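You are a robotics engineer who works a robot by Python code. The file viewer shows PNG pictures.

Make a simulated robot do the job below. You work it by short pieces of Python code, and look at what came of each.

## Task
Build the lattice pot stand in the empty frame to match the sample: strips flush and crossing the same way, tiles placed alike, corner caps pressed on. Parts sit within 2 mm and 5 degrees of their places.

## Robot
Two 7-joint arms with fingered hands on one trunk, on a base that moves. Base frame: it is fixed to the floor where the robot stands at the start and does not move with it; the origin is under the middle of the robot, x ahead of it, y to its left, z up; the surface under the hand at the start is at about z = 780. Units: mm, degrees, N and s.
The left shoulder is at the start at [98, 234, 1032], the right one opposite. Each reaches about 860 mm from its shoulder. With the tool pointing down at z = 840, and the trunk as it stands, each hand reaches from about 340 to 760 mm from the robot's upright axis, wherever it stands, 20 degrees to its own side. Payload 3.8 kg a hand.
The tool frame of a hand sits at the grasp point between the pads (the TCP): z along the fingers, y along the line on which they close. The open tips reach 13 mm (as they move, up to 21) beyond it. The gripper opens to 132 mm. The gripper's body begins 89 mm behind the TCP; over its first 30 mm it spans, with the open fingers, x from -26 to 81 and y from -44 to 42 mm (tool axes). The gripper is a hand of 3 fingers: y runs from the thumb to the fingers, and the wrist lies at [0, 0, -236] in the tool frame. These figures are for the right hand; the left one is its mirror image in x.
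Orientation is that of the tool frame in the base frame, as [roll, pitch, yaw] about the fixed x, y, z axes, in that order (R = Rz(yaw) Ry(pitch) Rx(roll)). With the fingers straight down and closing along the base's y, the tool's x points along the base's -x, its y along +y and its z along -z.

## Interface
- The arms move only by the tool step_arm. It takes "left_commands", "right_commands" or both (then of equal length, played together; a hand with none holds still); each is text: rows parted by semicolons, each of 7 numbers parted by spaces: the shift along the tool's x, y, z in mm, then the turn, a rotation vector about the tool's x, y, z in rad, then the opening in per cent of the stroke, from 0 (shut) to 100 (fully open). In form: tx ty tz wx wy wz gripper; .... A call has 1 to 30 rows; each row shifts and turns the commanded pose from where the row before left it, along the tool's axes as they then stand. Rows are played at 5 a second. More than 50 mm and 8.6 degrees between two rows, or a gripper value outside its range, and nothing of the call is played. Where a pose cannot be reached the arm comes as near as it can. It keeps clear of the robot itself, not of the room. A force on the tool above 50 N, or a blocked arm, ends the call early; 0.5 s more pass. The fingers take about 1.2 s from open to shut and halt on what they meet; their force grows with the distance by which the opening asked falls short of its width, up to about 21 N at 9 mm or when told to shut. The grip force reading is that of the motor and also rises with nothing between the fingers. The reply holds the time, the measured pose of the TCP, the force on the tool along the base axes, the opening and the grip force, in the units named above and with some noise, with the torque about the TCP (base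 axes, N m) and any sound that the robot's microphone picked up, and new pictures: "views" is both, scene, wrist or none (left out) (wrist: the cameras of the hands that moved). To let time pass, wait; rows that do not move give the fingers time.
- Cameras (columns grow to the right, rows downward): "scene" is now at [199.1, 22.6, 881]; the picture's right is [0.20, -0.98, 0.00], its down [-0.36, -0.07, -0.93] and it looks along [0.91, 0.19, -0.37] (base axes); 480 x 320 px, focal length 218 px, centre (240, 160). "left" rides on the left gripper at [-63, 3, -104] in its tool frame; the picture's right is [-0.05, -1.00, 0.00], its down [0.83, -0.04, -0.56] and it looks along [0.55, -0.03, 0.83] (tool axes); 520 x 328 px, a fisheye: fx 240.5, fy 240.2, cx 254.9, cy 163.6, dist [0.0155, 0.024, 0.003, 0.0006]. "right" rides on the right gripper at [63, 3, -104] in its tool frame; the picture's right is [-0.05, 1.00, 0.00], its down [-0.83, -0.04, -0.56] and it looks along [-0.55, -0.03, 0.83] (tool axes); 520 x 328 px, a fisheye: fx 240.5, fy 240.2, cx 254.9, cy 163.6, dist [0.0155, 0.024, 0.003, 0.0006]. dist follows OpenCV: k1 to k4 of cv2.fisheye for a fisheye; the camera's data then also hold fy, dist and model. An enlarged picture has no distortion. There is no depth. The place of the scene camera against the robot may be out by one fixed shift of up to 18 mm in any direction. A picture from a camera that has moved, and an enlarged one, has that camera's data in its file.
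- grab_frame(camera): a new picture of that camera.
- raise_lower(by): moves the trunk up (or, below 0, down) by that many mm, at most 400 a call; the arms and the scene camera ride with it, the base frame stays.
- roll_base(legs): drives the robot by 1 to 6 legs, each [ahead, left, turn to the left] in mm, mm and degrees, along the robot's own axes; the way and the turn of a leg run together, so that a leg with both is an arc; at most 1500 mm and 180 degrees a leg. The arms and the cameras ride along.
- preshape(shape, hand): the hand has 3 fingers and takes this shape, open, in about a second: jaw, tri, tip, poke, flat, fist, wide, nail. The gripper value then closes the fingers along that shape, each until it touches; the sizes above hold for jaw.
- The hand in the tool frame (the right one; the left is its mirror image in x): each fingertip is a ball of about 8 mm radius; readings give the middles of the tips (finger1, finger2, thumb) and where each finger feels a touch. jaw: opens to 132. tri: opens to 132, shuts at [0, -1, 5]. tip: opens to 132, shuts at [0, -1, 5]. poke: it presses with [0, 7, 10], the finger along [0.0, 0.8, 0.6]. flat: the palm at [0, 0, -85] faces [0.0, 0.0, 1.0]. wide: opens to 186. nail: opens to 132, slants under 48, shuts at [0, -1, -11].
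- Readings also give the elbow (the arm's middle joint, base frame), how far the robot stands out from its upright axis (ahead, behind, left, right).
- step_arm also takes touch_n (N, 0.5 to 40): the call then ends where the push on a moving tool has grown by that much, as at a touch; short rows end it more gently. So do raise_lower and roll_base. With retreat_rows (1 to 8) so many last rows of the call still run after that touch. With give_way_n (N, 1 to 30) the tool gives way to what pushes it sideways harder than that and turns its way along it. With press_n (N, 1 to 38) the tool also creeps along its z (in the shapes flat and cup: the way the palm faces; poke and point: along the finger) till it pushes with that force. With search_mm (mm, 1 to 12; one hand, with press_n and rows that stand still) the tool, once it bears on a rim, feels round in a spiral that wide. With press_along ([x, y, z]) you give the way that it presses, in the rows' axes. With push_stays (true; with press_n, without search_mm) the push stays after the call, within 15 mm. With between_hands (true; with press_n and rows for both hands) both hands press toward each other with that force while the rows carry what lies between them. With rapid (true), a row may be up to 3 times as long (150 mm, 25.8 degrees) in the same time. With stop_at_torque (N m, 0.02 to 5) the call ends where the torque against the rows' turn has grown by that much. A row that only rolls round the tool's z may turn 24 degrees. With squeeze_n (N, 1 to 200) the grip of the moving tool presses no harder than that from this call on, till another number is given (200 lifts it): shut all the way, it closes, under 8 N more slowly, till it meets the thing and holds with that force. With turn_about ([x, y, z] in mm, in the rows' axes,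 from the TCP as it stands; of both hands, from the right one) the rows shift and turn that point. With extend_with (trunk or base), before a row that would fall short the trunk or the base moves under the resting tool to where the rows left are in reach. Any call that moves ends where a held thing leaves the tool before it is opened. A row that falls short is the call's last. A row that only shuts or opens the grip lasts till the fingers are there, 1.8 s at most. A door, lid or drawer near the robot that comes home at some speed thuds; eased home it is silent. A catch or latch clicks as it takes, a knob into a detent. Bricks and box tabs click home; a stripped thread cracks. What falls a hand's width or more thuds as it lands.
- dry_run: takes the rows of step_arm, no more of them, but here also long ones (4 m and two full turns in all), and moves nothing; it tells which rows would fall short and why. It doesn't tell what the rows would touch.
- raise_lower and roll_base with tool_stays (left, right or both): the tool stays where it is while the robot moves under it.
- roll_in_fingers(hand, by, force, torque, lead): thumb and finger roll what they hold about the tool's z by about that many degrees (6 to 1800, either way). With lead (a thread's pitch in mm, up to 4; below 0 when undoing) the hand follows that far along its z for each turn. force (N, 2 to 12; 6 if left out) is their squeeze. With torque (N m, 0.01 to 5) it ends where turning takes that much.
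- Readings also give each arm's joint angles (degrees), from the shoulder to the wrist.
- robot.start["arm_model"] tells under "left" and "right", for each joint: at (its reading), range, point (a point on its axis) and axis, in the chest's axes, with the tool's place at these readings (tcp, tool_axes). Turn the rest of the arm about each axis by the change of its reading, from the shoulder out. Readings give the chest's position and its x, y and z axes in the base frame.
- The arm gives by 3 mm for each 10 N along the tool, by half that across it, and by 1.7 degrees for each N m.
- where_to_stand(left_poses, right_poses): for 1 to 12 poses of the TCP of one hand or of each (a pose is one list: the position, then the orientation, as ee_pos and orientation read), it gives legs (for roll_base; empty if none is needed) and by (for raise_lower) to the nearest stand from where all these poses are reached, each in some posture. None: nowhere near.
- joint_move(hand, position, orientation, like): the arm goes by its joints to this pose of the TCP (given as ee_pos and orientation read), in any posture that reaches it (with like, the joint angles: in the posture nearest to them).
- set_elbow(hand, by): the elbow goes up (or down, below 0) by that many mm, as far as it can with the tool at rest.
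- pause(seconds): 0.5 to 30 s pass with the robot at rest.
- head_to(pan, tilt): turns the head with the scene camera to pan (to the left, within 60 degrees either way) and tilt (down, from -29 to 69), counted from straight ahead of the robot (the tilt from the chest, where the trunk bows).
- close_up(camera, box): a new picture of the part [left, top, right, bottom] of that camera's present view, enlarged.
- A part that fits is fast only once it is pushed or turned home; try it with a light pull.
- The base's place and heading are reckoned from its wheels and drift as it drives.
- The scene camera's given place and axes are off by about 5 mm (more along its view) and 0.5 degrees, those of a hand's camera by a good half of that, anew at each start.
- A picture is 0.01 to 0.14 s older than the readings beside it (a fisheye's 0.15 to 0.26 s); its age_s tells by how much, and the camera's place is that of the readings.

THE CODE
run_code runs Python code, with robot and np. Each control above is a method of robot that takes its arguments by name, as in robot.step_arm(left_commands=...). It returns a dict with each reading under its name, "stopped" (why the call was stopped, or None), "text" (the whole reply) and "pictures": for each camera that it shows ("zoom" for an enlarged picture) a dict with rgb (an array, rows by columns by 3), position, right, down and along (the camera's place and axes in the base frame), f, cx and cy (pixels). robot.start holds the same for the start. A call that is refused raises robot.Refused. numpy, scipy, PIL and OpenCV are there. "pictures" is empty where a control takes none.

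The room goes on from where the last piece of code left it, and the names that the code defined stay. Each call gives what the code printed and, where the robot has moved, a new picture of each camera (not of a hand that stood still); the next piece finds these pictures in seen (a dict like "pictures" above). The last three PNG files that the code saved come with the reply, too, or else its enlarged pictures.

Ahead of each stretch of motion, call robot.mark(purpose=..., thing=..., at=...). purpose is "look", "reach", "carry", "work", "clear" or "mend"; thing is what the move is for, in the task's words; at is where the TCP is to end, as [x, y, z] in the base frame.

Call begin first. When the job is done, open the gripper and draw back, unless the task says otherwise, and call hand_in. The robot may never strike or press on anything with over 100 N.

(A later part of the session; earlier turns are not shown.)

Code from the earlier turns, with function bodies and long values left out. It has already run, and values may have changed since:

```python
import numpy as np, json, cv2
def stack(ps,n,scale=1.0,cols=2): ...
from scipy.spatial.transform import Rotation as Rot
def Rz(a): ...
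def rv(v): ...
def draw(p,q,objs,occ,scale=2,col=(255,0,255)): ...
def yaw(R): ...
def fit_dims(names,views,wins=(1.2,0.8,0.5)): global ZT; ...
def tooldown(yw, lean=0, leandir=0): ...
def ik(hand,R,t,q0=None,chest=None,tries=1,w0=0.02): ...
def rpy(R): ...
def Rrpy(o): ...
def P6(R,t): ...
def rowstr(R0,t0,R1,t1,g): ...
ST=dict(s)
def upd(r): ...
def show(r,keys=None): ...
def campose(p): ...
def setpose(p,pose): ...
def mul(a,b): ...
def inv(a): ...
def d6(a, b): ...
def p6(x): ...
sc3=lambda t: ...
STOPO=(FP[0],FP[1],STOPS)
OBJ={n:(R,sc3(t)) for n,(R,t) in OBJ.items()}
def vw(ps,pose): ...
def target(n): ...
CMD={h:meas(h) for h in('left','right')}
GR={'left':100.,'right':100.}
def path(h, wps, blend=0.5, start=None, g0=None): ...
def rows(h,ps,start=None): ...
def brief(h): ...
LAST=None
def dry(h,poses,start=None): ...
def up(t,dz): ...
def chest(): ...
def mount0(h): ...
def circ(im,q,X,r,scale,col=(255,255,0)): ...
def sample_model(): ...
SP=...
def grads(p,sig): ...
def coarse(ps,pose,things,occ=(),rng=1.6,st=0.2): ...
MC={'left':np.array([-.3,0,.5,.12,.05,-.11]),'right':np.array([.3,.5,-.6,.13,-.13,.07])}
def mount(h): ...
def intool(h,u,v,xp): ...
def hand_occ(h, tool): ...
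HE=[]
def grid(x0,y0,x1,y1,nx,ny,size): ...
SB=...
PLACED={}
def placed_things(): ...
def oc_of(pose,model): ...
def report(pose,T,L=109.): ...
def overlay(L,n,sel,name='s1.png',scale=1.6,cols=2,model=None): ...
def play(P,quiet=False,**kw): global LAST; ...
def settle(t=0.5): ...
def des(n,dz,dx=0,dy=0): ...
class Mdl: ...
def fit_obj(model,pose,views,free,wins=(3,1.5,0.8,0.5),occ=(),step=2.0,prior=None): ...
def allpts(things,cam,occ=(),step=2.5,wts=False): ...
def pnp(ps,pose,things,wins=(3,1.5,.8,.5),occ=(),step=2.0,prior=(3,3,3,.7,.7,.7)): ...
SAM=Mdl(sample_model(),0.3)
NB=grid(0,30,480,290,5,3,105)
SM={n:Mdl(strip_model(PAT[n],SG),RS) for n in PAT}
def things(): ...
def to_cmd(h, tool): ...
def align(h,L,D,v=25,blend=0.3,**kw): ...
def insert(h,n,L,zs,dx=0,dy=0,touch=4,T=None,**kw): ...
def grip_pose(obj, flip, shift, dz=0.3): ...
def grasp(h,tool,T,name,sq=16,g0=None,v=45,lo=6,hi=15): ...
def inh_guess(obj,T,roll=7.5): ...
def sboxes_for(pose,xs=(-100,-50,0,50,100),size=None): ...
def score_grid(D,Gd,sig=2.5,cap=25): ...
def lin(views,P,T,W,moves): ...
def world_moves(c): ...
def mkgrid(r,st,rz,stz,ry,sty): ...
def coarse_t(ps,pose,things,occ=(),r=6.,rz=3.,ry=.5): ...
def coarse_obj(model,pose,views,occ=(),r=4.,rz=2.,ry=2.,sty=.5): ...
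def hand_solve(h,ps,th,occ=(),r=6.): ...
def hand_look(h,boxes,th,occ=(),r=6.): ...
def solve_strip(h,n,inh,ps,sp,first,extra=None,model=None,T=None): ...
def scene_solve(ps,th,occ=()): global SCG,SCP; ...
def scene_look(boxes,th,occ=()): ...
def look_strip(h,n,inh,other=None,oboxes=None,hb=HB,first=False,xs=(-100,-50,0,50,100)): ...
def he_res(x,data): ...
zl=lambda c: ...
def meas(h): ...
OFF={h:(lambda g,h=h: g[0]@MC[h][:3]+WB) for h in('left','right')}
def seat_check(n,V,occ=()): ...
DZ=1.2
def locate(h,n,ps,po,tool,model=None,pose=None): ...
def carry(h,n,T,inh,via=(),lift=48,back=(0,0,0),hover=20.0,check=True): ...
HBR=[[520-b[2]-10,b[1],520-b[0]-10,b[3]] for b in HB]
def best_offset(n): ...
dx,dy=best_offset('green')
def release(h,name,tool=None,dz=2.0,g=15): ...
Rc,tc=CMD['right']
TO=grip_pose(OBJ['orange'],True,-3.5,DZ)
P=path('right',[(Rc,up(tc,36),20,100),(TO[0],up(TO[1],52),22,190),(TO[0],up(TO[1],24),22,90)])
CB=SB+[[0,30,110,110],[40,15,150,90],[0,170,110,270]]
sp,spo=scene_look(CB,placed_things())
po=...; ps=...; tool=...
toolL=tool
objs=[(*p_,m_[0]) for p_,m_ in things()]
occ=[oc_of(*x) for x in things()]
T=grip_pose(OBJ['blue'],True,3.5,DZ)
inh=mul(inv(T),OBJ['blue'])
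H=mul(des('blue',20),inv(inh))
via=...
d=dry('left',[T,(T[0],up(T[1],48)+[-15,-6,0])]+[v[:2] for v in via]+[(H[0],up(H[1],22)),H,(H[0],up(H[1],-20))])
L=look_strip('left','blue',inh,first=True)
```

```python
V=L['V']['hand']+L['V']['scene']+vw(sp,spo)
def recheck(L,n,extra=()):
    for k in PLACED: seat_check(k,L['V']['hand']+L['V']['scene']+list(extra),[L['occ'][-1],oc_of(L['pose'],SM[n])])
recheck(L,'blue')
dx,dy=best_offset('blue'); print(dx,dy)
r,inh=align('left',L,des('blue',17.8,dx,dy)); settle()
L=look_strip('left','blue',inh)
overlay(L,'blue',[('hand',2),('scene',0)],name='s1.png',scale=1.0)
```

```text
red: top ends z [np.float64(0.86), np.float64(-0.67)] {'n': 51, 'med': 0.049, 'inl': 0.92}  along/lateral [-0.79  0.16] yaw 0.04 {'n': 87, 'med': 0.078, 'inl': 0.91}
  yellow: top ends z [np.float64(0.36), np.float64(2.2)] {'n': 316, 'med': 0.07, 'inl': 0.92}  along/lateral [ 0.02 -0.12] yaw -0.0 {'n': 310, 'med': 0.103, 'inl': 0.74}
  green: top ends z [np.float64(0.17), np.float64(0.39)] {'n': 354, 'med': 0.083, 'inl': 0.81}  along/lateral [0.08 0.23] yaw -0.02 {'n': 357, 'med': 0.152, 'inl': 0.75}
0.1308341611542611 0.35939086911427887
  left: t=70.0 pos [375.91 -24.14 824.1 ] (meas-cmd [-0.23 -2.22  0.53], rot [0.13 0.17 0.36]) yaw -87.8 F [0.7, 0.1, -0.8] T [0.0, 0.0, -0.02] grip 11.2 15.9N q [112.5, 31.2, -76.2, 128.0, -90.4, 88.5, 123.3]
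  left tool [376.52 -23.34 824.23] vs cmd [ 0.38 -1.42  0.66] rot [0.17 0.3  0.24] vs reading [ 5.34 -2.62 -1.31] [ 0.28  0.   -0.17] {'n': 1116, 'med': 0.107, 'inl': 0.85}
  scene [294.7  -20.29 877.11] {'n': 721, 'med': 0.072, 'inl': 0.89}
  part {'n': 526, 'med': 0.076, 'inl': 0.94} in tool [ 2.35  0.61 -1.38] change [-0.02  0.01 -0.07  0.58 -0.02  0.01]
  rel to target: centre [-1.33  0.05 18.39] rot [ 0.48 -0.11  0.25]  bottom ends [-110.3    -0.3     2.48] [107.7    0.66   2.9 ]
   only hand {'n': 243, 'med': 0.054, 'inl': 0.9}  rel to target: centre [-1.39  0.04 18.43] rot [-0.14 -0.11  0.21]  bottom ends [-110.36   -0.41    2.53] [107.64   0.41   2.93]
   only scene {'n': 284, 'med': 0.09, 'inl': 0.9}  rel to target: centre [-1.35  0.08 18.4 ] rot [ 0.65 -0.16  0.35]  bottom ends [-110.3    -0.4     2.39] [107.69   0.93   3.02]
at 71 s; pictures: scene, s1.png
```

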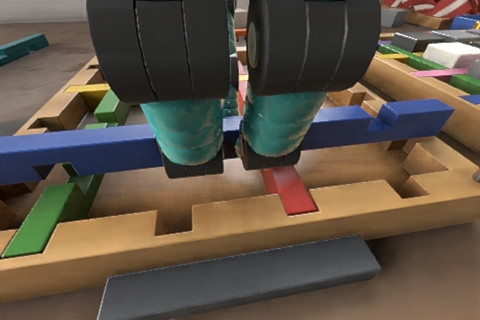

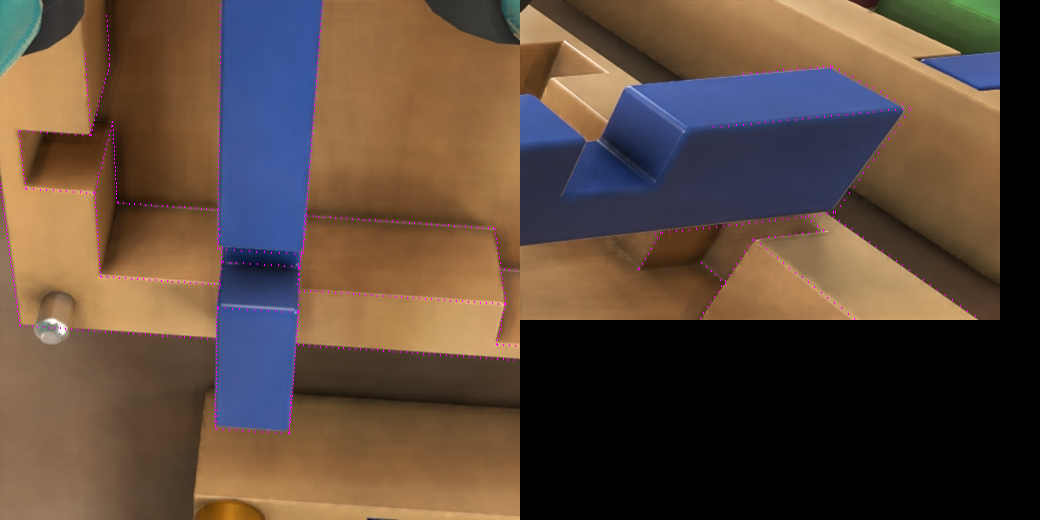

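```python
PLACED['red']=mul(target('red'),(Rz(.06),np.array([.1,.13,0])))
dx,dy=best_offset('blue'); print(dx,dy)
def err_ends(L,n,dx,dy):
    rel=mul(inv(target(n)),L['pose']); e=np.array([rel[0]@[x,0,-15.9]+rel[1] for x in(-109,109)])
    return rel[1][0]-dx,e[0,1]-dy,e[1,1]-dy,e[:,2].min()
r,inh=align('left',L,des('blue',17.3,dx,dy),blend=0.2); settle()
L=look_strip('left','blue',inh); e=err_ends(L,'blue',dx,dy); print(np.round(e,2))
if max(abs(np.array(e[:3])))<0.75:
    z=mul(inv(target('blue')),L['pose'])[1][2]
    r,inh=insert('left','blue',L,[z-.3,z-.9,15.3,14,12.5,10.5,8.8,7.5,6.3,5.3],dx,dy,touch=3.5); settle()
    L=look_strip('left','blue',inh)
overlay(L,'blue',[('hand',0),('hand',2),('scene',0)],name='s1.png',scale=1.0,cols=3)
```

```text
0.1308341611542611 -0.05001973920699849
  left: t=71.1 pos [376.51 -21.74 823.1 ] (meas-cmd [-0.06  0.15 -0.04], rot [0.14 0.15 0.11]) yaw -88.3 F [-0.1, 0.3, -0.8] T [0.0, -0.02, -0.02] grip 11.1 15.8N q [112.5, 31.3, -76.3, 128.5, -90.9, 88.6, 123.3]
  left tool [376.69 -21.82 824.09] vs cmd [0.11 0.07 0.95] rot [ 0.21  0.27 -0.03] vs reading [ 4.02 -3.81 -0.41] [ 0.32  0.   -0.06] {'n': 1124, 'med': 0.11, 'inl': 0.85}
  scene [294.69 -20.26 877.1 ] {'n': 676, 'med': 0.083, 'inl': 0.87}
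  part {'n': 352, 'med': 0.094, 'inl': 0.86} in tool [ 2.15  0.57 -1.52] change [ 0.2  -0.05  0.14  0.35 -0.05 -0.51]
  rel to target: centre [ 0.39 -0.2  18.39] rot [ 0.31 -0.09 -0.78]  bottom ends [-108.57    1.37    2.52] [109.41  -1.6    2.85]
   only hand {'n': 235, 'med': 0.057, 'inl': 0.92}  rel to target: centre [-0.24 -0.14 17.76] rot [-0.85  0.07 -0.77]  bottom ends [-109.25    1.1     2.19] [108.73  -1.85   1.94]
   only scene {'n': 116, 'med': 0.115, 'inl': 0.82}  rel to target: centre [ 0.3  -0.3  18.44] rot [ 1.08 -0.12 -0.71]  bottom ends [-108.66    1.35    2.54] [109.33  -1.36   2.96]
[ 0.26  1.42 -1.55  2.32]
at 72 s; pictures: scene, s1.png
```

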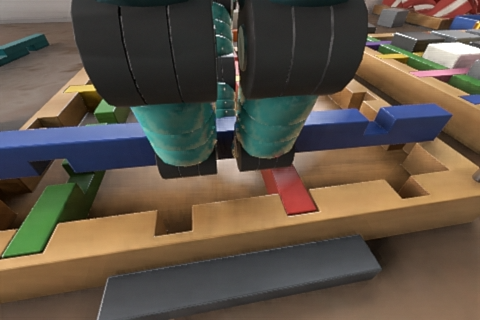

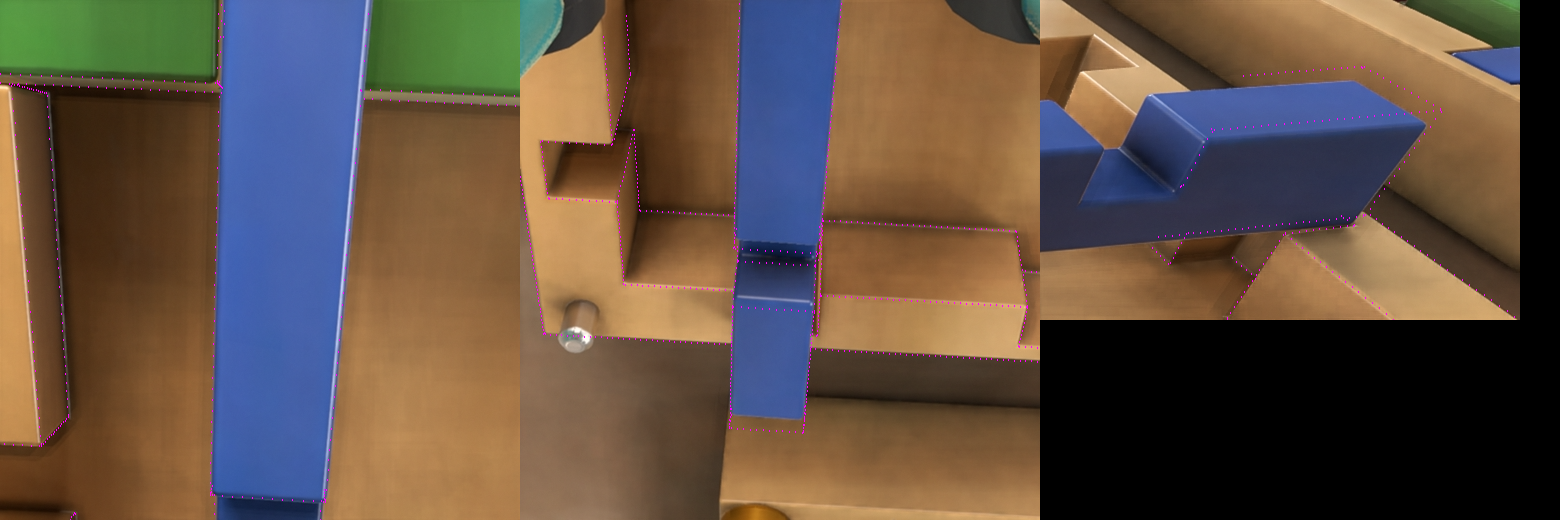

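```python
print(LAST['text'][:900])
def refit(L,h,n,pitches=(-2,-1,0,1,2)):
    V=sum(L['V'].values(),[]); best=None
    for pt in pitches:
        p_,st=fit_obj(SM[n],mul(L['pose'],p6(np.array([0,0,0,0,pt,0.]))),V,range(6),occ=L['occ'],wins=(2,1.2,.8,.5),step=1.5)
        sc=st['n']*st['inl']
        if best is None or sc>best[0]: best=(sc,p_,st)
    print('  refit',best[2],'change in hand',d6(L['inh'],mul(inv(L['tool']),best[1]))); L['pose']=best[1]; L['inh']=mul(inv(L['tool']),best[1]); report(best[1],target(n))
refit(L,'left','blue'); print(L['inh'][1],d6(inh,L['inh']))
overlay(L,'blue',[('hand',1),('hand',2),('scene',0),('scene',3)],name='s1.png',scale=1.2,cols=2)
```

```text
t: 71.1
left_ee_pos: [372.6, -22.1, 820.0]
left_orientation: [177.9, 0.7, -88.3]
left_wrist_force: [-0.1, 0.3, -0.8]
left_wrist_torque: [0.0, -0.02, -0.02]
left_grip_width: 11.1
left_grasp_force: 15.8
left_shape: jaw
left_fingertips: [[-11.6, 11.7, 3.9], [12.3, 12.1, 5.5], [-0.1, -12.1, 2.9]]
left_touch: [[-12.2, 5.4, 4.7], [12.1, 6.2, 5.2], [0.7, -5.9, 2.6]]
left_joint angles: [112.5, 31.3, -76.3, 128.5, -90.9, 88.6, 123.3]
left_elbow: [510.2, 244.8, 1062.6]
right_ee_pos: [682.0, -43.0, 820.4]
right_orientation: [-179.6, -0.2, 100.5]
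right_wrist_force: [1.0, 0.0, 0.6]
right_wrist_torque: [-0.01, 0.02, 0.03]
right_grip_width: 28.1
right_grasp_force: 0.0
right_shape: jaw
right_fingertips: [[11.6, 23.3, 4.4], [-11.8, 22.2, 4.9], [-0.5, -23.2, 4.4]]
right_joint angles: [110.3, 38.2, -73.2, 74.2, 88.6, -89.3, 49.4]
right_elbow: [508.4, -287.9, 1062.9]
left joints allow a turn about the tool'
  refit {'n': 493, 'med': 0.074, 'inl': 0.94} change in hand [-0.26  0.03 -0.11 -0.65 -0.92  0.01]
  rel to target: centre [ 0.13 -0.17 18.27] rot [-0.34 -1.01 -0.77]  bottom ends [-108.56    1.19    0.65] [109.38  -1.73   4.5 ]
[ 2.41  0.59 -1.41] [-0.06 -0.02  0.02 -0.31 -0.97 -0.5 ]
at 72 s; pictures: s1.png
```

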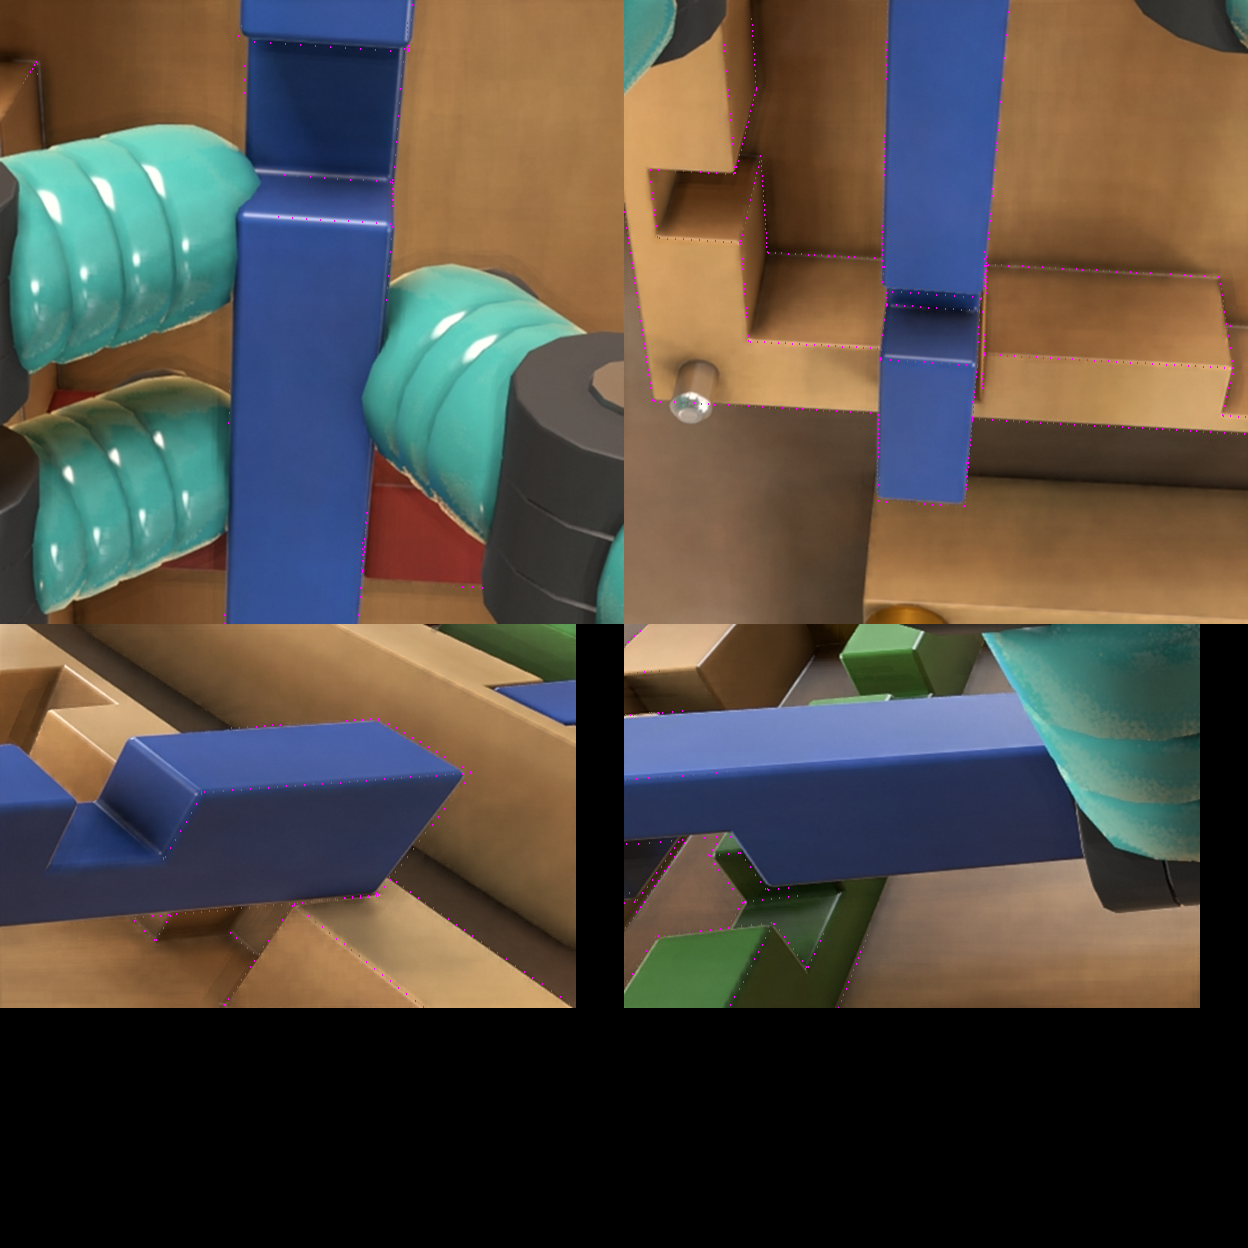

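```python
def steps(h,n,L,seq,dx=0,dy=0,touch=3.5,T=None,**kw):
    # seq of (z,pitch)
    f=to_cmd(h,L['tool']); inh=mul(inv(L['tool']),L['pose']); T=target(n) if T is None else T
    ps=[(*f(mul(mul(T,(rv([0,pt,0]),np.array([dx,dy,z]))),inv(inh))),GR[h]) for z,pt in seq]
    return play({h:ps},touch_n=touch,**kw),inh
r,inh=steps('left','blue',L,[(18.2,-.8),(17.8,-.7),(17,-.7),(16.2,-.7),(15.5,-.7)],dx,dy); settle()
L=look_strip('left','blue',inh); refit(L,'left','blue',(-1,0,1))
overlay(L,'blue',[('hand',2),('scene',0)],name='s1.png',scale=1.0,cols=2)
```

```text
left: t=73.1 pos [376.51 -21.64 820.1 ] (meas-cmd [-0.01  0.19 -1.21], rot [-0.06  0.41  0.13]) yaw -87.5 F [0.7, 0.4, 0.5] T [-0.03, -0.01, -0.02] grip 11.1 16.2N q [111.7, 31.8, -76.5, 128.7, -91.4, 88.1, 123.6]
  left tool [376.45 -20.88 819.89] vs cmd [-0.07  0.95 -1.42] rot [0.12 0.5  0.04] vs reading [ 4.7  -3.77 -0.61] [ 0.26  0.01 -0.04] {'n': 1011, 'med': 0.097, 'inl': 0.88}
  scene [294.67 -20.26 877.08] {'n': 643, 'med': 0.085, 'inl': 0.9}
  part {'n': 520, 'med': 0.066, 'inl': 0.94} in tool [ 2.44  0.57 -1.35] change [-0.03 -0.01 -0.06 -0.   -0.51 -0.06]
  rel to target: centre [ 1.05 -0.05 14.02] rot [ 0.23 -1.14  0.01]  bottom ends [-107.61   -0.01   -3.84] [110.34   0.03   0.5 ]
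   only hand {'n': 241, 'med': 0.057, 'inl': 0.89}  rel to target: centre [ 0.96 -0.06 14.05] rot [ 0.04 -1.17 -0.01]  bottom ends [-107.7    -0.03   -3.86] [110.25  -0.08   0.57]
   only scene {'n': 279, 'med': 0.086, 'inl': 0.94}  rel to target: centre [ 1.12 -0.01 14.04] rot [ 0.3  -1.15  0.05]  bottom ends [-107.54   -0.01   -3.84] [110.41   0.15   0.54]
  refit {'n': 520, 'med': 0.069, 'inl': 0.94} change in hand [ 0.02 -0.   -0.    0.02  0.01 -0.  ]
  rel to target: centre [ 1.07 -0.05 14.02] rot [ 0.25 -1.14  0.01]  bottom ends [-107.59    0.     -3.84] [110.36   0.03   0.49]
at 74 s; pictures: scene, left, s1.png
```

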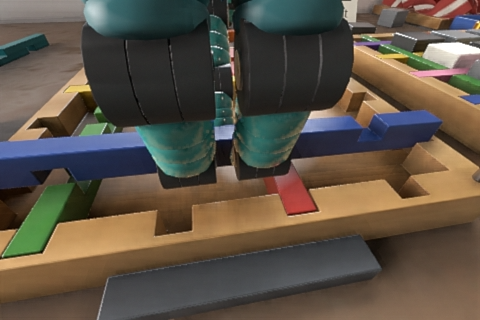

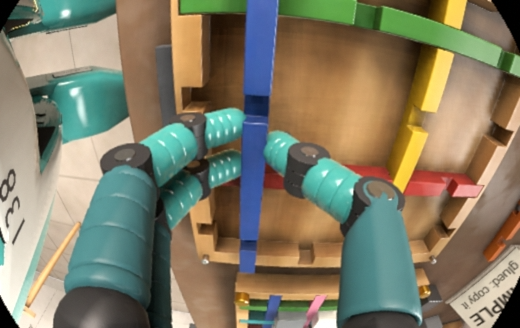

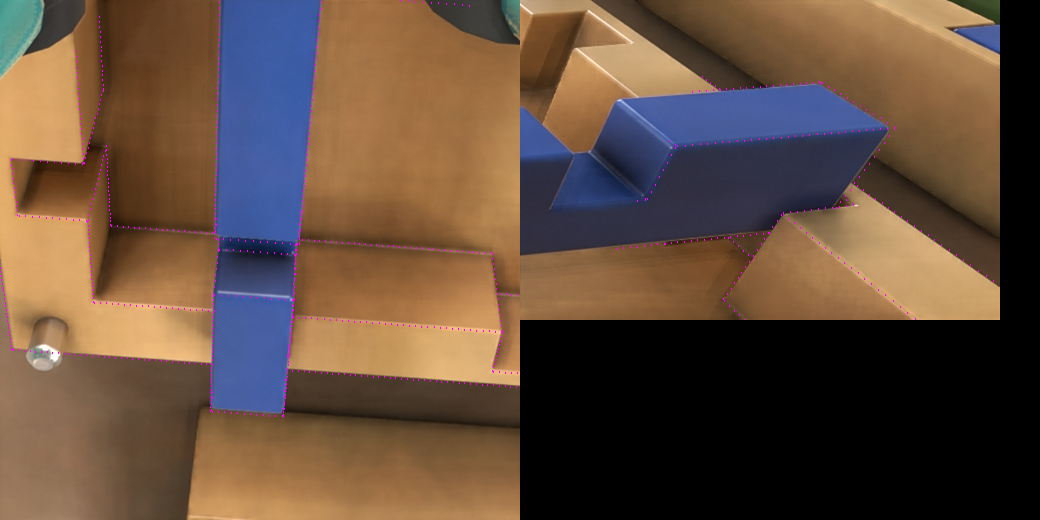

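```python
r,inh=steps('left','blue',L,[(14.1,-1.1),(13.9,-1.0),(13.2,-.6),(12.2,-.2),(11,0),(9.6,0),(8.3,0),(7.2,0),(6.2,0)],dx-.15,dy); settle()
L=look_strip('left','blue',inh); refit(L,'left','blue',(-2,-1,0,1))
overlay(L,'blue',[('hand',2),('scene',0)],name='s1.png',scale=1.0,cols=2)
```

```text
left: t=75.7 pos [375.91 -21.74 812.7 ] (meas-cmd [-0.6   0.26  0.68], rot [0.38 0.28 0.14]) yaw -87.5 F [-0.6, -0.1, 0.1] T [-0.01, -0.03, -0.02] grip 11.2 15.9N q [110.8, 31.8, -77.3, 129.3, -93.5, 87.4, 124.0]
  left tool [375.82 -21.9  812.6 ] vs cmd [-0.69  0.1   0.58] rot [0.41 0.41 0.04] vs reading [ 4.2  -2.44 -0.47] [ 0.26  0.1  -0.02] {'n': 962, 'med': 0.099, 'inl': 0.83}
  scene [294.78 -20.16 877.04] {'n': 566, 'med': 0.077, 'inl': 0.92}
  part {'n': 475, 'med': 0.044, 'inl': 0.95} in tool [ 2.5   0.39 -1.44] change [-0.08 -0.19  0.09 -0.52  0.15  0.05]
  rel to target: centre [0.02 0.45 6.85] rot [-0.63 -0.13  0.05]  bottom ends [-108.94    0.18   -9.1 ] [109.06   0.38  -8.59]
   only hand {'n': 240, 'med': 0.058, 'inl': 0.9}  rel to target: centre [0.   0.45 6.81] rot [-0.7  -0.1   0.05]  bottom ends [-108.97    0.16   -9.07] [109.03   0.37  -8.7 ]
   only scene {'n': 234, 'med': 0.033, 'inl': 0.97}  rel to target: centre [-0.01  0.47  6.87] rot [-0.63 -0.16  0.08]  bottom ends [-108.97    0.14   -9.13] [109.03   0.46  -8.52]
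  refit {'n': 475, 'med': 0.043, 'inl': 0.95} change in hand [ 0. -0. -0.  0.  0. -0.]
  rel to target: centre [0.02 0.45 6.85] rot [-0.62 -0.13  0.05]  bottom ends [-108.94    0.18   -9.1 ] [109.06   0.38  -8.59]
at 76 s; pictures: scene, left, s1.png
```

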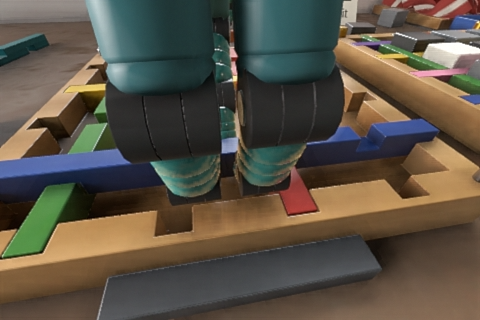

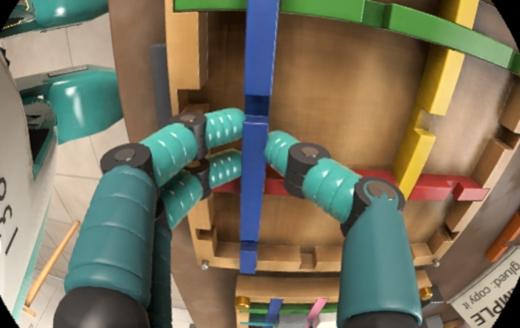

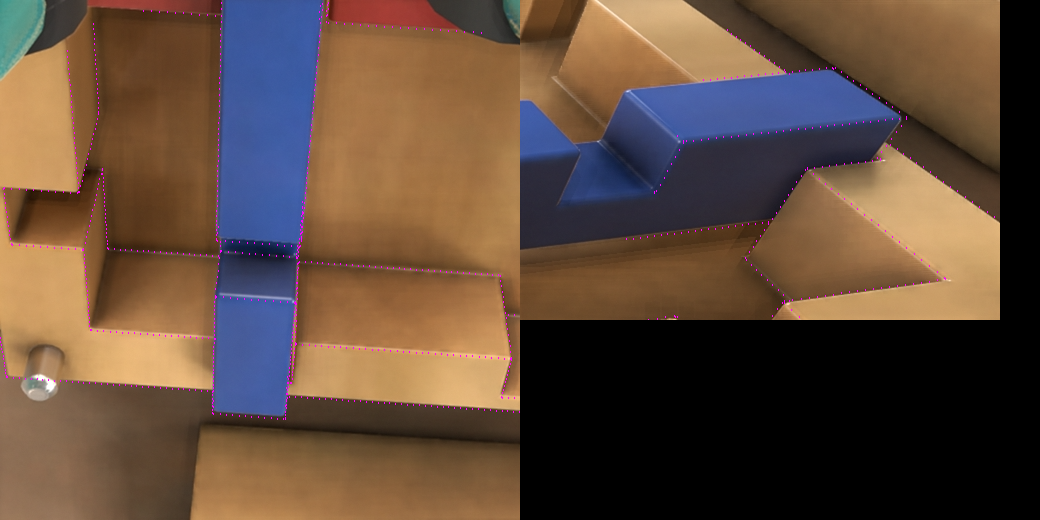

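```python
f=to_cmd('left',L['tool']); Rc,tc=CMD['left']
r=play({'left':[(Rc,up(tc,-.9)+[.15,0,0],0),(Rc,up(tc,-1.7)+[.3,0,0],0)]},touch_n=3)
release('left','blue strip',dz=2.2,g=14)
Rc,tc=CMD['left']; TP=grip_pose(OBJ['purple'],False,3.5,DZ)
robot.mark(purpose='reach',thing='purple strip',at=[float(v) for v in TP[1]])
P=path('left',[(Rc,up(tc,38)+[4,0,0],18,100),(tooldown(240),np.array([440,100,858.]),22,190),(TP[0],up(TP[1],55),22,190),(TP[0],up(TP[1],24),22,90)])
d=robot.dry_run(left_commands=rows('left',P))['text'].split('\n')[0]; print(d); assert 'every' in d
r=play({'left':P}); settle()
PLACED['blue']=target('blue')
CB=NB+[[0,170,110,270]]
sp,spo=scene_look(CB,placed_things())
rp,rpo,toolR=hand_look('right',[[205,0,315,110],[200,90,300,190],[200,180,290,270],[0,0,130,130],[0,110,130,240],[0,220,130,328],[410,130,490,240]],things()+[(SP,SAM)])
for n in PLACED: seat_check(n,vw(sp,spo)+vw(rp,rpo),[hand_occ('right',toolR)])
OBJ['orange']=locate('right','orange',rp,rpo,toolR)
objs=[(*p_,m_[0]) for p_,m_ in things()]; occ=[oc_of(*x) for x in things()]
stack([draw(sp[i],setpose(sp[i],spo),objs,occ,1.0) for i in(1,7,13,15)],'s1.png',cols=2)
```

```text
left: t=76.9 pos [375.91 -22.84 811.1 ] (meas-cmd [-0.21 -0.93  0.2 ], rot [0.38 0.28 0.14]) yaw -87.5 F [-0.5, -0.2, 0.5] T [0.01, 0.0, 0.03] grip 10.6 15.8N q [110.6, 31.8, -77.4, 129.1, -93.7, 87.3, 123.7]
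  left: t=78.6 pos [376.71 -23.04 813.4 ] (meas-cmd [ 0.59 -1.13  0.3 ], rot [0.38 0.28 0.14]) yaw -87.5 F [0.0, 0.6, 1.0] T [-0.01, 0.0, 0.0] grip 18.0 0.0N q [110.8, 31.8, -77.2, 129.2, -93.4, 87.4, 123.8]
every row is in reach
  left: t=82.6 pos [495.21 339.66 825.1 ] (meas-cmd [0.92 2.64 0.28], rot [0.1  0.3  0.37]) yaw -179.0 F [0.2, 0.2, -0.4] T [0.02, -0.02, -0.02] grip 29.4 0.1N q [85.5, 101.8, -65.3, 128.6, -85.7, 75.5, -39.3]
  scene [295.02 -20.14 879.55] {'n': 5073, 'med': 0.096, 'inl': 0.9}
  right tool [685.19 -43.41 824.59] vs cmd [-0.14  1.54 -0.23] rot [-0.1   0.27 -0.18] vs reading [4.81 4.54 1.11] [ 0.12 -0.03  0.1 ] {'n': 2402, 'med': 0.181, 'inl': 0.73}
  red: top ends z [np.float64(-0.03), np.float64(0.17)] {'n': 1087, 'med': 0.089, 'inl': 0.79}  along/lateral [0.2  0.13] yaw 0.11 {'n': 1084, 'med': 0.117, 'inl': 0.83}
  yellow: top ends z [np.float64(0.02), np.float64(0.04)] {'n': 1217, 'med': 0.099, 'inl': 0.82}  along/lateral [ 0.04 -0.01] yaw -0.0 {'n': 1215, 'med': 0.132, 'inl': 0.83}
  green: top ends z [np.float64(1.36), np.float64(0.19)] {'n': 1126, 'med': 0.087, 'inl': 0.9}  along/lateral [0.23 0.28] yaw 0.01 {'n': 1126, 'med': 0.114, 'inl': 0.9}
  blue: top ends z [np.float64(-0.05), np.float64(0.06)] {'n': 957, 'med': 0.066, 'inl': 0.86}  along/lateral [ 0.2 -0.2] yaw -0.06 {'n': 963, 'med': 0.067, 'inl': 0.85}
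   orange [685.89 -48.44 799.62] -79.23 {'n': 269, 'med': 0.165, 'inl': 0.96} moved [ 0.03 -0.1   0.    0.    0.    0.09] in tool [-5.06 -0.11 24.98] free z [0.   0.21 0.47]
at 83 s; pictures: scene, left, s1.png
```

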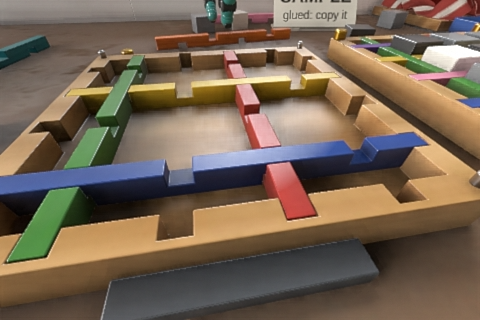

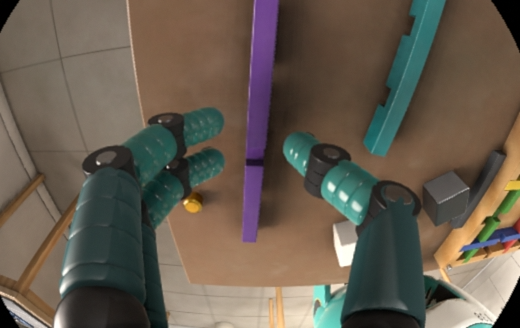

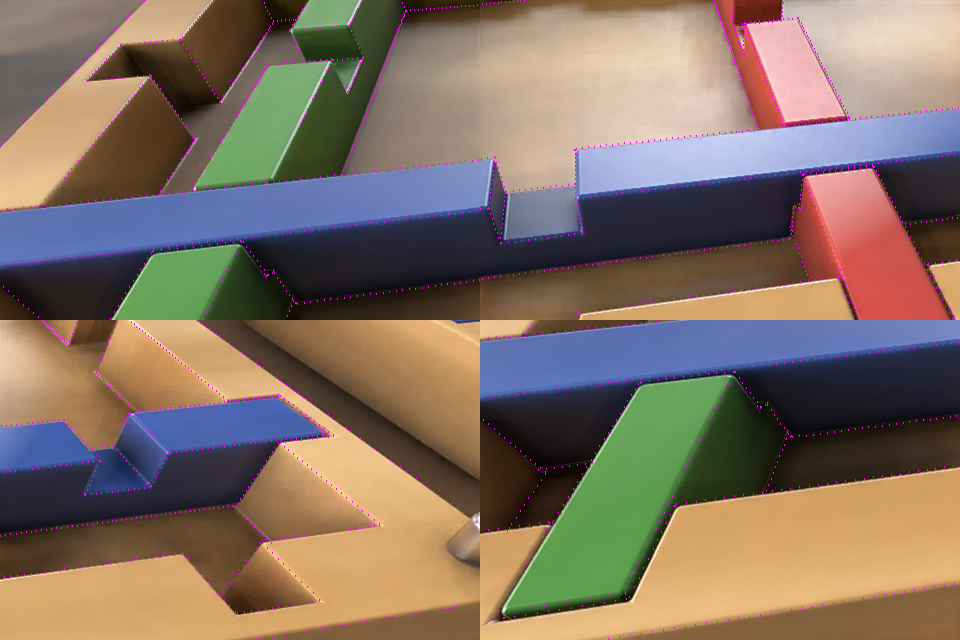

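```python
T=grip_pose(OBJ['orange'],True,-3.5,DZ+.5); inh=mul(inv(T),OBJ['orange']); H=mul(des('orange',27),inv(inh))
d=dry('right',[T,(T[0],up(T[1],52)),(H[0],up(H[1],22)),H,(H[0],up(H[1],-25))]); print(d); assert 'every' in d
grasp('right',toolR,T,'orange strip')
carry('right','orange',T,inh,lift=54,hover=27)
L=look_strip('right','orange',inh,hb=HBR,first=True); refit(L,'right','orange',(-1,0,1))
overlay(L,'orange',[('hand',2),('scene',0)],name='s1.png',scale=1.0)
```

```text
every row is in reach
  NOTE ['left_mean force: [0.24, -0.01, 0.03]', 'right_mean force: [-0.04, 0.08, 0.27]']
  right: t=85.8 pos [683.71 -45.14 801.7 ] (meas-cmd [-1.53 -0.13  0.38], rot [-0.08  0.17  0.15]) yaw 101.1 F [0.0, -0.1, 0.0] T [0.03, 0.02, 0.01] grip 12.3 15.7N q [107.8, 38.0, -73.9, 74.7, 86.6, -87.0, 49.0]
  tips [[11.8, 14.1, 4.1], [-11.8, 12.2, 3.4], [0.3, -10.2, 2.2]] touch [[11.7, 6.9, 4.5], [-10.5, 6.8, 4.0], [0.3, -4.6, 2.6]]
  right: t=89.9 pos [447.71 -94.24 835.9 ] (meas-cmd [-0.06 -1.05 -0.02], rot [0.18 0.51 0.08]) yaw -177.3 F [-0.1, 0.4, -0.1] T [-0.02, 0.04, -0.03] grip 12.2 15.8N q [104.0, 57.4, -69.0, 134.6, 89.9, -90.4, 7.6]
  tips [[12.1, 11.9, 3.8], [-11.8, 11.5, 4.7], [-0.4, -11.8, 2.6]] touch [[12.3, 6.3, 4.0], [-11.7, 7.3, 3.1], [-0.3, -4.6, 2.9]]
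  right tool [448.82 -93.75 835.68] vs cmd [ 1.04 -0.56 -0.24] rot [ 0.18  0.44 -0.  ] vs reading [-0.3   1.04  1.59] [ 0.67 -0.1   0.02] {'n': 1847, 'med': 0.172, 'inl': 0.73}
  scene [294.68 -20.15 876.51] {'n': 2679, 'med': 0.093, 'inl': 0.91}
  part {'n': 905, 'med': 0.081, 'inl': 0.88} in tool [-2.47  0.8   1.68] change [-1.03  0.8   0.02 -2.56 -0.42 -0.55]
  rel to target: centre [-0.03  0.2  26.77] rot [-2.37  0.   -0.54]  bottom ends [-109.03    0.58   11.07] [108.96  -1.47  11.09]
   only hand {'n': 239, 'med': 0.055, 'inl': 0.9}  rel to target: centre [-0.29  0.22 27.44] rot [-3.96  0.26 -0.51]  bottom ends [-109.36    0.12   12.23] [108.63  -1.85  11.32]
   only scene {'n': 663, 'med': 0.051, 'inl': 0.88}  rel to target: centre [-0.37  0.39 26.9 ] rot [-2.6   0.13 -0.77]  bottom ends [-109.4     1.15   11.42] [108.58  -1.79  11.01]
  refit {'n': 905, 'med': 0.081, 'inl': 0.88} change in hand [-0.  0.  0. -0. -0. -0.]
  rel to target: centre [-0.03  0.2  26.77] rot [-2.37  0.   -0.54]  bottom ends [-109.03    0.58   11.07] [108.96  -1.47  11.09]
at 90 s; pictures: scene, right, s1.png
```

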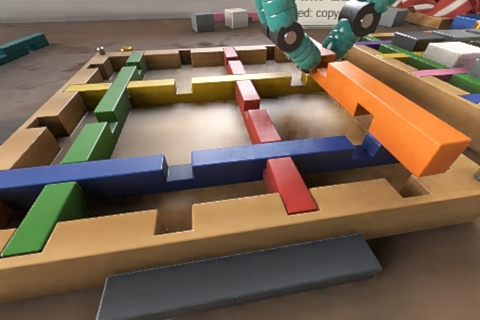

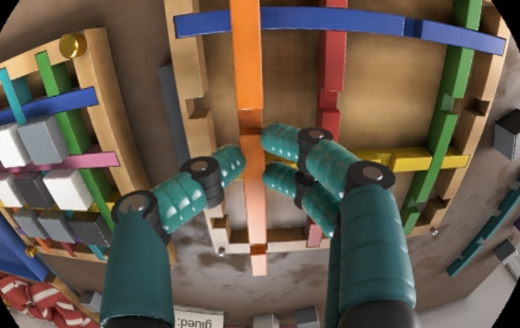

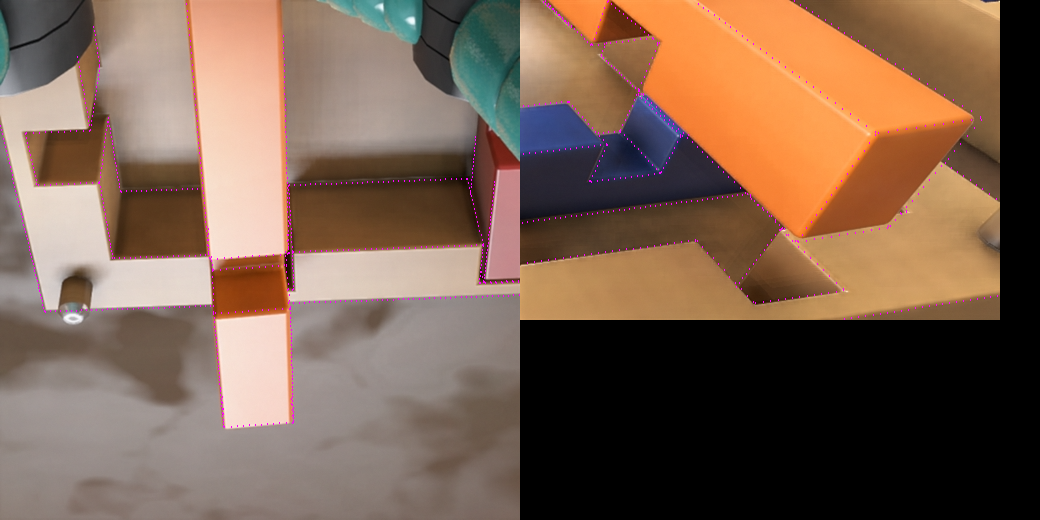

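```python
def hand_solve(h,ps,th,occ=(),r=6.):
    g=campose(ps[0]); g0=mul(g,p6(np.r_[0,0,0,MC[h][3:]])); g0=(g0[0],g0[1]+OFF[h](g0))
    oc=[STOPO,hand_occ(h,mul(g0,inv(mount(h))))]+list(occ)
    po,dd=coarse_t(ps,g0,th,oc,r=r)
    po,st=pnp(ps,po,th,occ=oc,wins=(1.5,1.,.7,.5)); best=(st['n']*st['inl'],po,st)
    # second start: keep the read orientation, turn about the TCP
    tl=mul(po,inv(mount(h))); piv=tl[1]+[0,0,-15]; dR=g0[0]@po[0].T
    for k in (1.0,1.8):
        Rk=Rot.from_rotvec(Rot.from_matrix(dR).as_rotvec()*k).as_matrix()
        p2,st2=pnp(ps,(Rk@po[0],Rk@(po[1]-piv)+piv),th,occ=oc,wins=(1.,.7,.7,.5))
        if st2['n']*st2['inl']>best[0]: best=(st2['n']*st2['inl'],p2,st2)
    _,po,st=best; tool=mul(po,inv(mount(h)))
    HE.append((h,g,po,ST['robot x, y, heading'],st))
    print(f'  {h} tool {tool[1]} vs cmd {tool[1]-CMD[h][1]} rot {np.degrees(Rot.from_matrix(tool[0]@CMD[h][0].T).as_rotvec())} vs reading {po[1]-g0[1]} {d6(g0,po)[3:]}',{k:st[k] for k in('n','med','inl')})
    return ps,po,tool
L=solve_strip('right','orange',L['inh'],[p for p,q in L['V']['hand']],[p for p,q in L['V']['scene']],False)
objs=[(*L['pose'],SM['orange'][0])]+[(*p,mm[0]) for p,mm in placed_things()]
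overlay(L,'orange',[('hand',0),('hand',3),('hand',4),('hand',6)],name='s1.png',scale=1.3)
```

```text
right tool [448.82 -93.75 835.68] vs cmd [ 1.05 -0.55 -0.24] rot [0.18 0.44 0.  ] vs reading [ 0.22 -1.52 -0.32] [ 0.45  0.03 -0.  ] {'n': 1842, 'med': 0.173, 'inl': 0.73}
  scene [294.68 -20.15 876.51] {'n': 2667, 'med': 0.092, 'inl': 0.91}
  part {'n': 905, 'med': 0.081, 'inl': 0.88} in tool [-2.47  0.8   1.68] change [-0. -0.  0. -0. -0. -0.]
  rel to target: centre [-0.03  0.21 26.77] rot [-2.37  0.   -0.54]  bottom ends [-109.03    0.58   11.07] [108.96  -1.46  11.1 ]
   only hand {'n': 239, 'med': 0.056, 'inl': 0.9}  rel to target: centre [-0.29  0.23 27.44] rot [-3.96  0.26 -0.51]  bottom ends [-109.36    0.13   12.23] [108.63  -1.85  11.32]
   only scene {'n': 663, 'med': 0.051, 'inl': 0.88}  rel to target: centre [-0.37  0.39 26.9 ] rot [-2.6   0.13 -0.77]  bottom ends [-109.4     1.15   11.42] [108.58  -1.79  11.01]
at 90 s; pictures: s1.png
```

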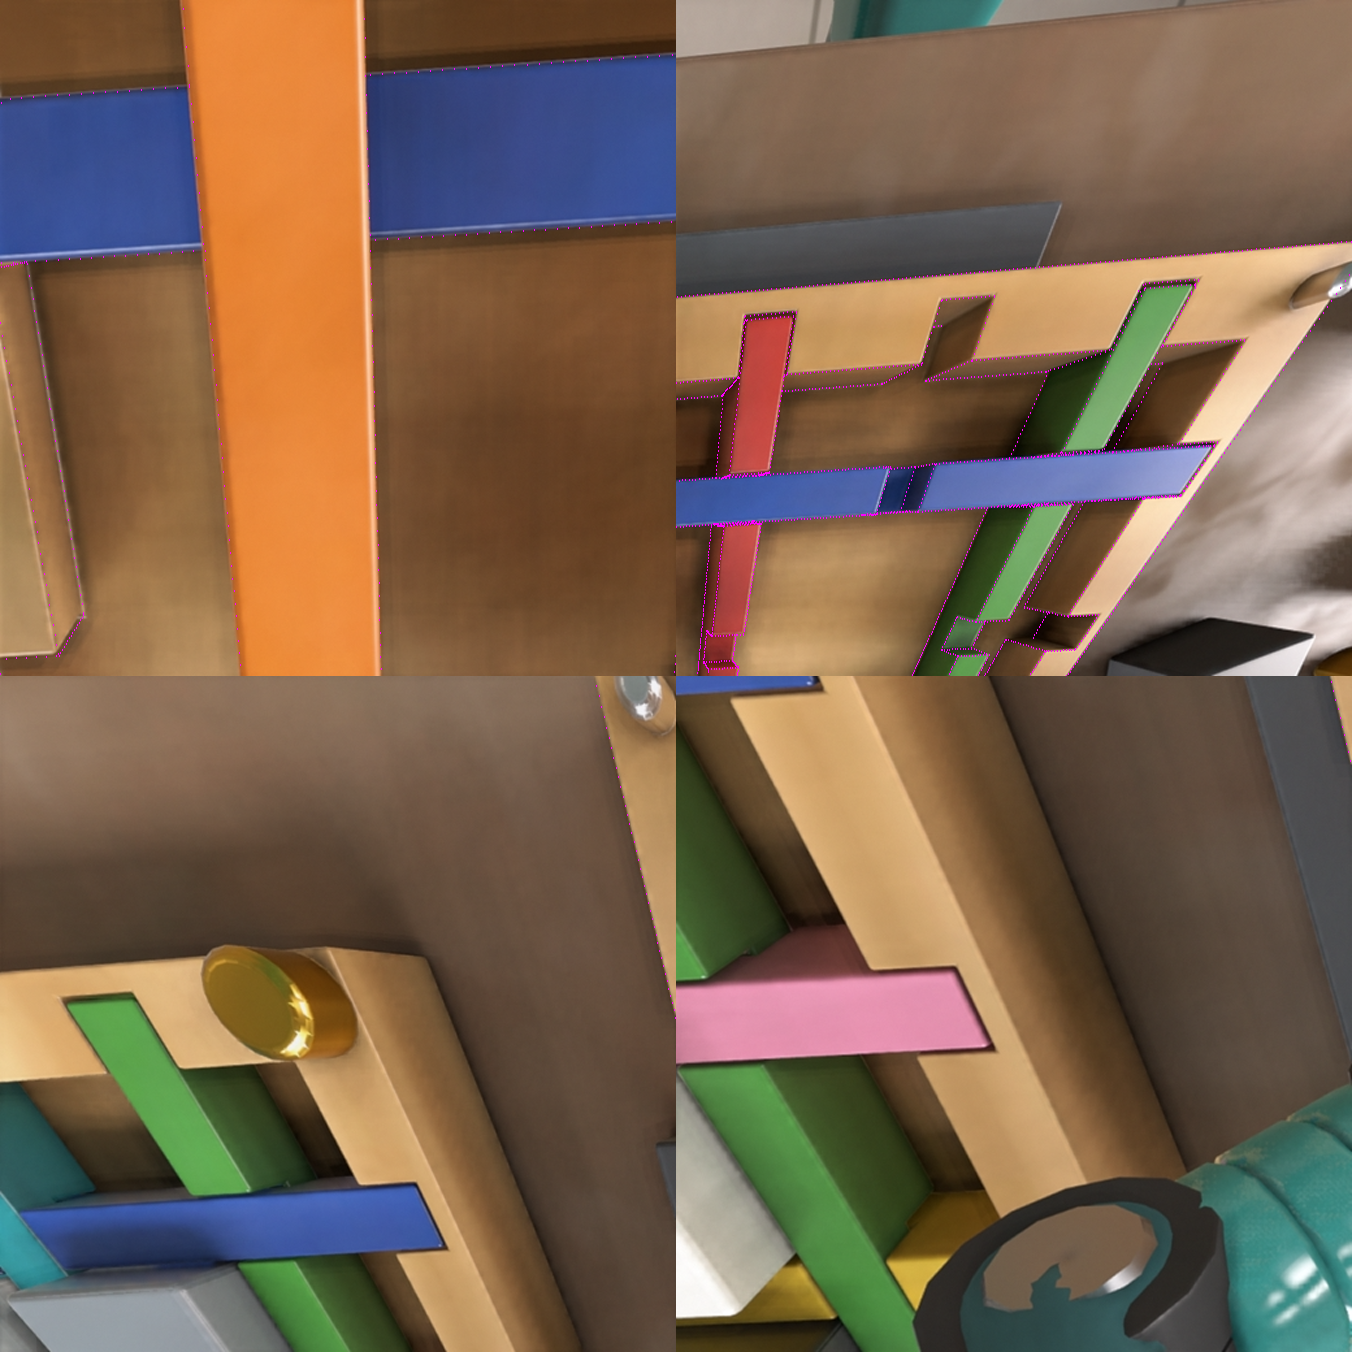

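```python
def approach(h,n,L,dx,dy,zend=17.6,T=None):
    T=target(n) if T is None else T
    f=to_cmd(h,L['tool']); inh=mul(inv(L['tool']),L['pose']); z=mul(inv(T),L['pose'])[1][2]
    pose=lambda zz:f(mul(mul(T,(np.eye(3),np.array([dx,dy,zz]))),inv(inh)))
    A=pose(z-2.5); B=pose(zend)
    r=play({h:path(h,[(*A,None,14,14),(*B,None,16)],blend=0.2)}); settle(); return r,inh
dx,dy=best_offset('orange'); print(dx,dy)
r,inh=approach('right','orange',L,dx,dy)
L=look_strip('right','orange',inh,hb=HBR); refit(L,'right','orange',(-1,0,1)); e=err_ends(L,'orange',dx,dy); print(np.round(e,2))
if max(abs(np.array(e[:3])))<0.7:
    z=mul(inv(target('orange')),L['pose'])[1][2]
    r,inh=insert('right','orange',L,[z-.6,z-1.4,14.8,13,11,9.3,7.8,6.3,5,4],dx,dy,touch=3.5); settle()
    L=look_strip('right','orange',inh,hb=HBR); refit(L,'right','orange',(-1,0,1))
overlay(L,'orange',[('hand',2),('scene',0)],name='s1.png',scale=1.0)
```

```text
0.06113435225022446 0.10138192595686613
  right: t=91.5 pos [448.01 -95.64 826.7 ] (meas-cmd [-0.92 -1.7   0.23], rot [ 0.21  0.33 -0.06]) yaw -176.9 F [0.0, 0.1, -0.3] T [0.0, 0.03, 0.01] grip 11.0 16.1N q [101.7, 59.1, -68.8, 135.7, 87.7, -88.0, 6.1]
  right tool [448.48 -94.52 826.77] vs cmd [-0.44 -0.58  0.3 ] rot [ 0.08  0.09 -0.04] vs reading [ 0.27 -1.56 -1.63] [ 0.05 -0.05 -0.01] {'n': 1842, 'med': 0.183, 'inl': 0.71}
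  scene [294.66 -20.09 876.5 ] {'n': 2639, 'med': 0.084, 'inl': 0.93}
  part {'n': 942, 'med': 0.08, 'inl': 0.87} in tool [-2.42  0.85  1.56] change [-0.05  0.04  0.12  0.38  0.53  0.18]
  rel to target: centre [-0.44 -0.42 18.03] rot [0.27 0.19 0.12]  bottom ends [-109.5    -0.58    2.69] [108.5   -0.12   1.97]
   only hand {'n': 242, 'med': 0.063, 'inl': 0.84}  rel to target: centre [-0.73 -0.45 18.43] rot [-0.31  0.32  0.16]  bottom ends [-109.82   -0.83    3.33] [108.18  -0.24   2.13]
   only scene {'n': 694, 'med': 0.045, 'inl': 0.85}  rel to target: centre [-0.72 -0.28 18.15] rot [ 0.09  0.33 -0.12]  bottom ends [-109.81   -0.02    3.08] [108.18  -0.49   1.81]
  refit {'n': 942, 'med': 0.078, 'inl': 0.87} change in hand [ 0.  0. -0. -0.  0.  0.]
  rel to target: centre [-0.44 -0.42 18.03] rot [0.27 0.19 0.12]  bottom ends [-109.5    -0.58    2.69] [108.5   -0.12   1.97]
[-0.51 -0.68 -0.22  1.77]
  right: t=94.5 pos [447.41 -94.94 812.5 ] (meas-cmd [-1.54 -0.97 -0.24], rot [0.47 0.53 0.06]) yaw -176.9 F [0.0, 0.2, -0.2] T [-0.03, 0.0, -0.02] grip 10.9 16.0N q [100.1, 58.4, -70.1, 135.5, 85.1, -87.3, 6.2]
  height over flush by readings ~ 3.8
  right tool [448.67 -93.82 812.36] vs cmd [-0.28  0.14 -0.38] rot [0.35 0.34 0.2 ] vs reading [ 0.37 -1.61  0.01] [-0.05  0.05 -0.09] {'n': 1766, 'med': 0.187, 'inl': 0.71}
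  scene [295.12 -20.34 876.53] {'n': 2861, 'med': 0.089, 'inl': 0.92}
  part {'n': 852, 'med': 0.092, 'inl': 0.88} in tool [-2.35  0.75  1.47] change [-0.07 -0.11  0.09 -0.22  0.18 -0.04]
  rel to target: centre [-0.29  0.17  3.7 ] rot [0.06 0.42 0.21]  bottom ends [-109.4    -0.21  -11.2 ] [108.59   0.58 -12.8 ]
   only hand {'n': 242, 'med': 0.04, 'inl': 0.76}  rel to target: centre [-0.87  0.11  4.76] rot [-0.11  0.77  0.23]  bottom ends [-110.07   -0.37   -9.46] [107.91   0.52 -12.41]
   only scene {'n': 604, 'med': 0.052, 'inl': 0.89}  rel to target: centre [-1.25  0.5   3.95] rot [ 0.11  0.93 -0.41]  bottom ends [-110.49    1.31   -9.98] [107.47  -0.24 -13.52]
  refit {'n': 852, 'med': 0.093, 'inl': 0.88} change in hand [-0.   -0.    0.    0.01  0.   -0.  ]
  rel to target: centre [-0.29  0.17  3.7 ] rot [0.07 0.42 0.21]  bottom ends [-109.4    -0.21  -11.2 ] [108.59   0.58 -12.8 ]
at 95 s; pictures: scene, right, s1.png
```

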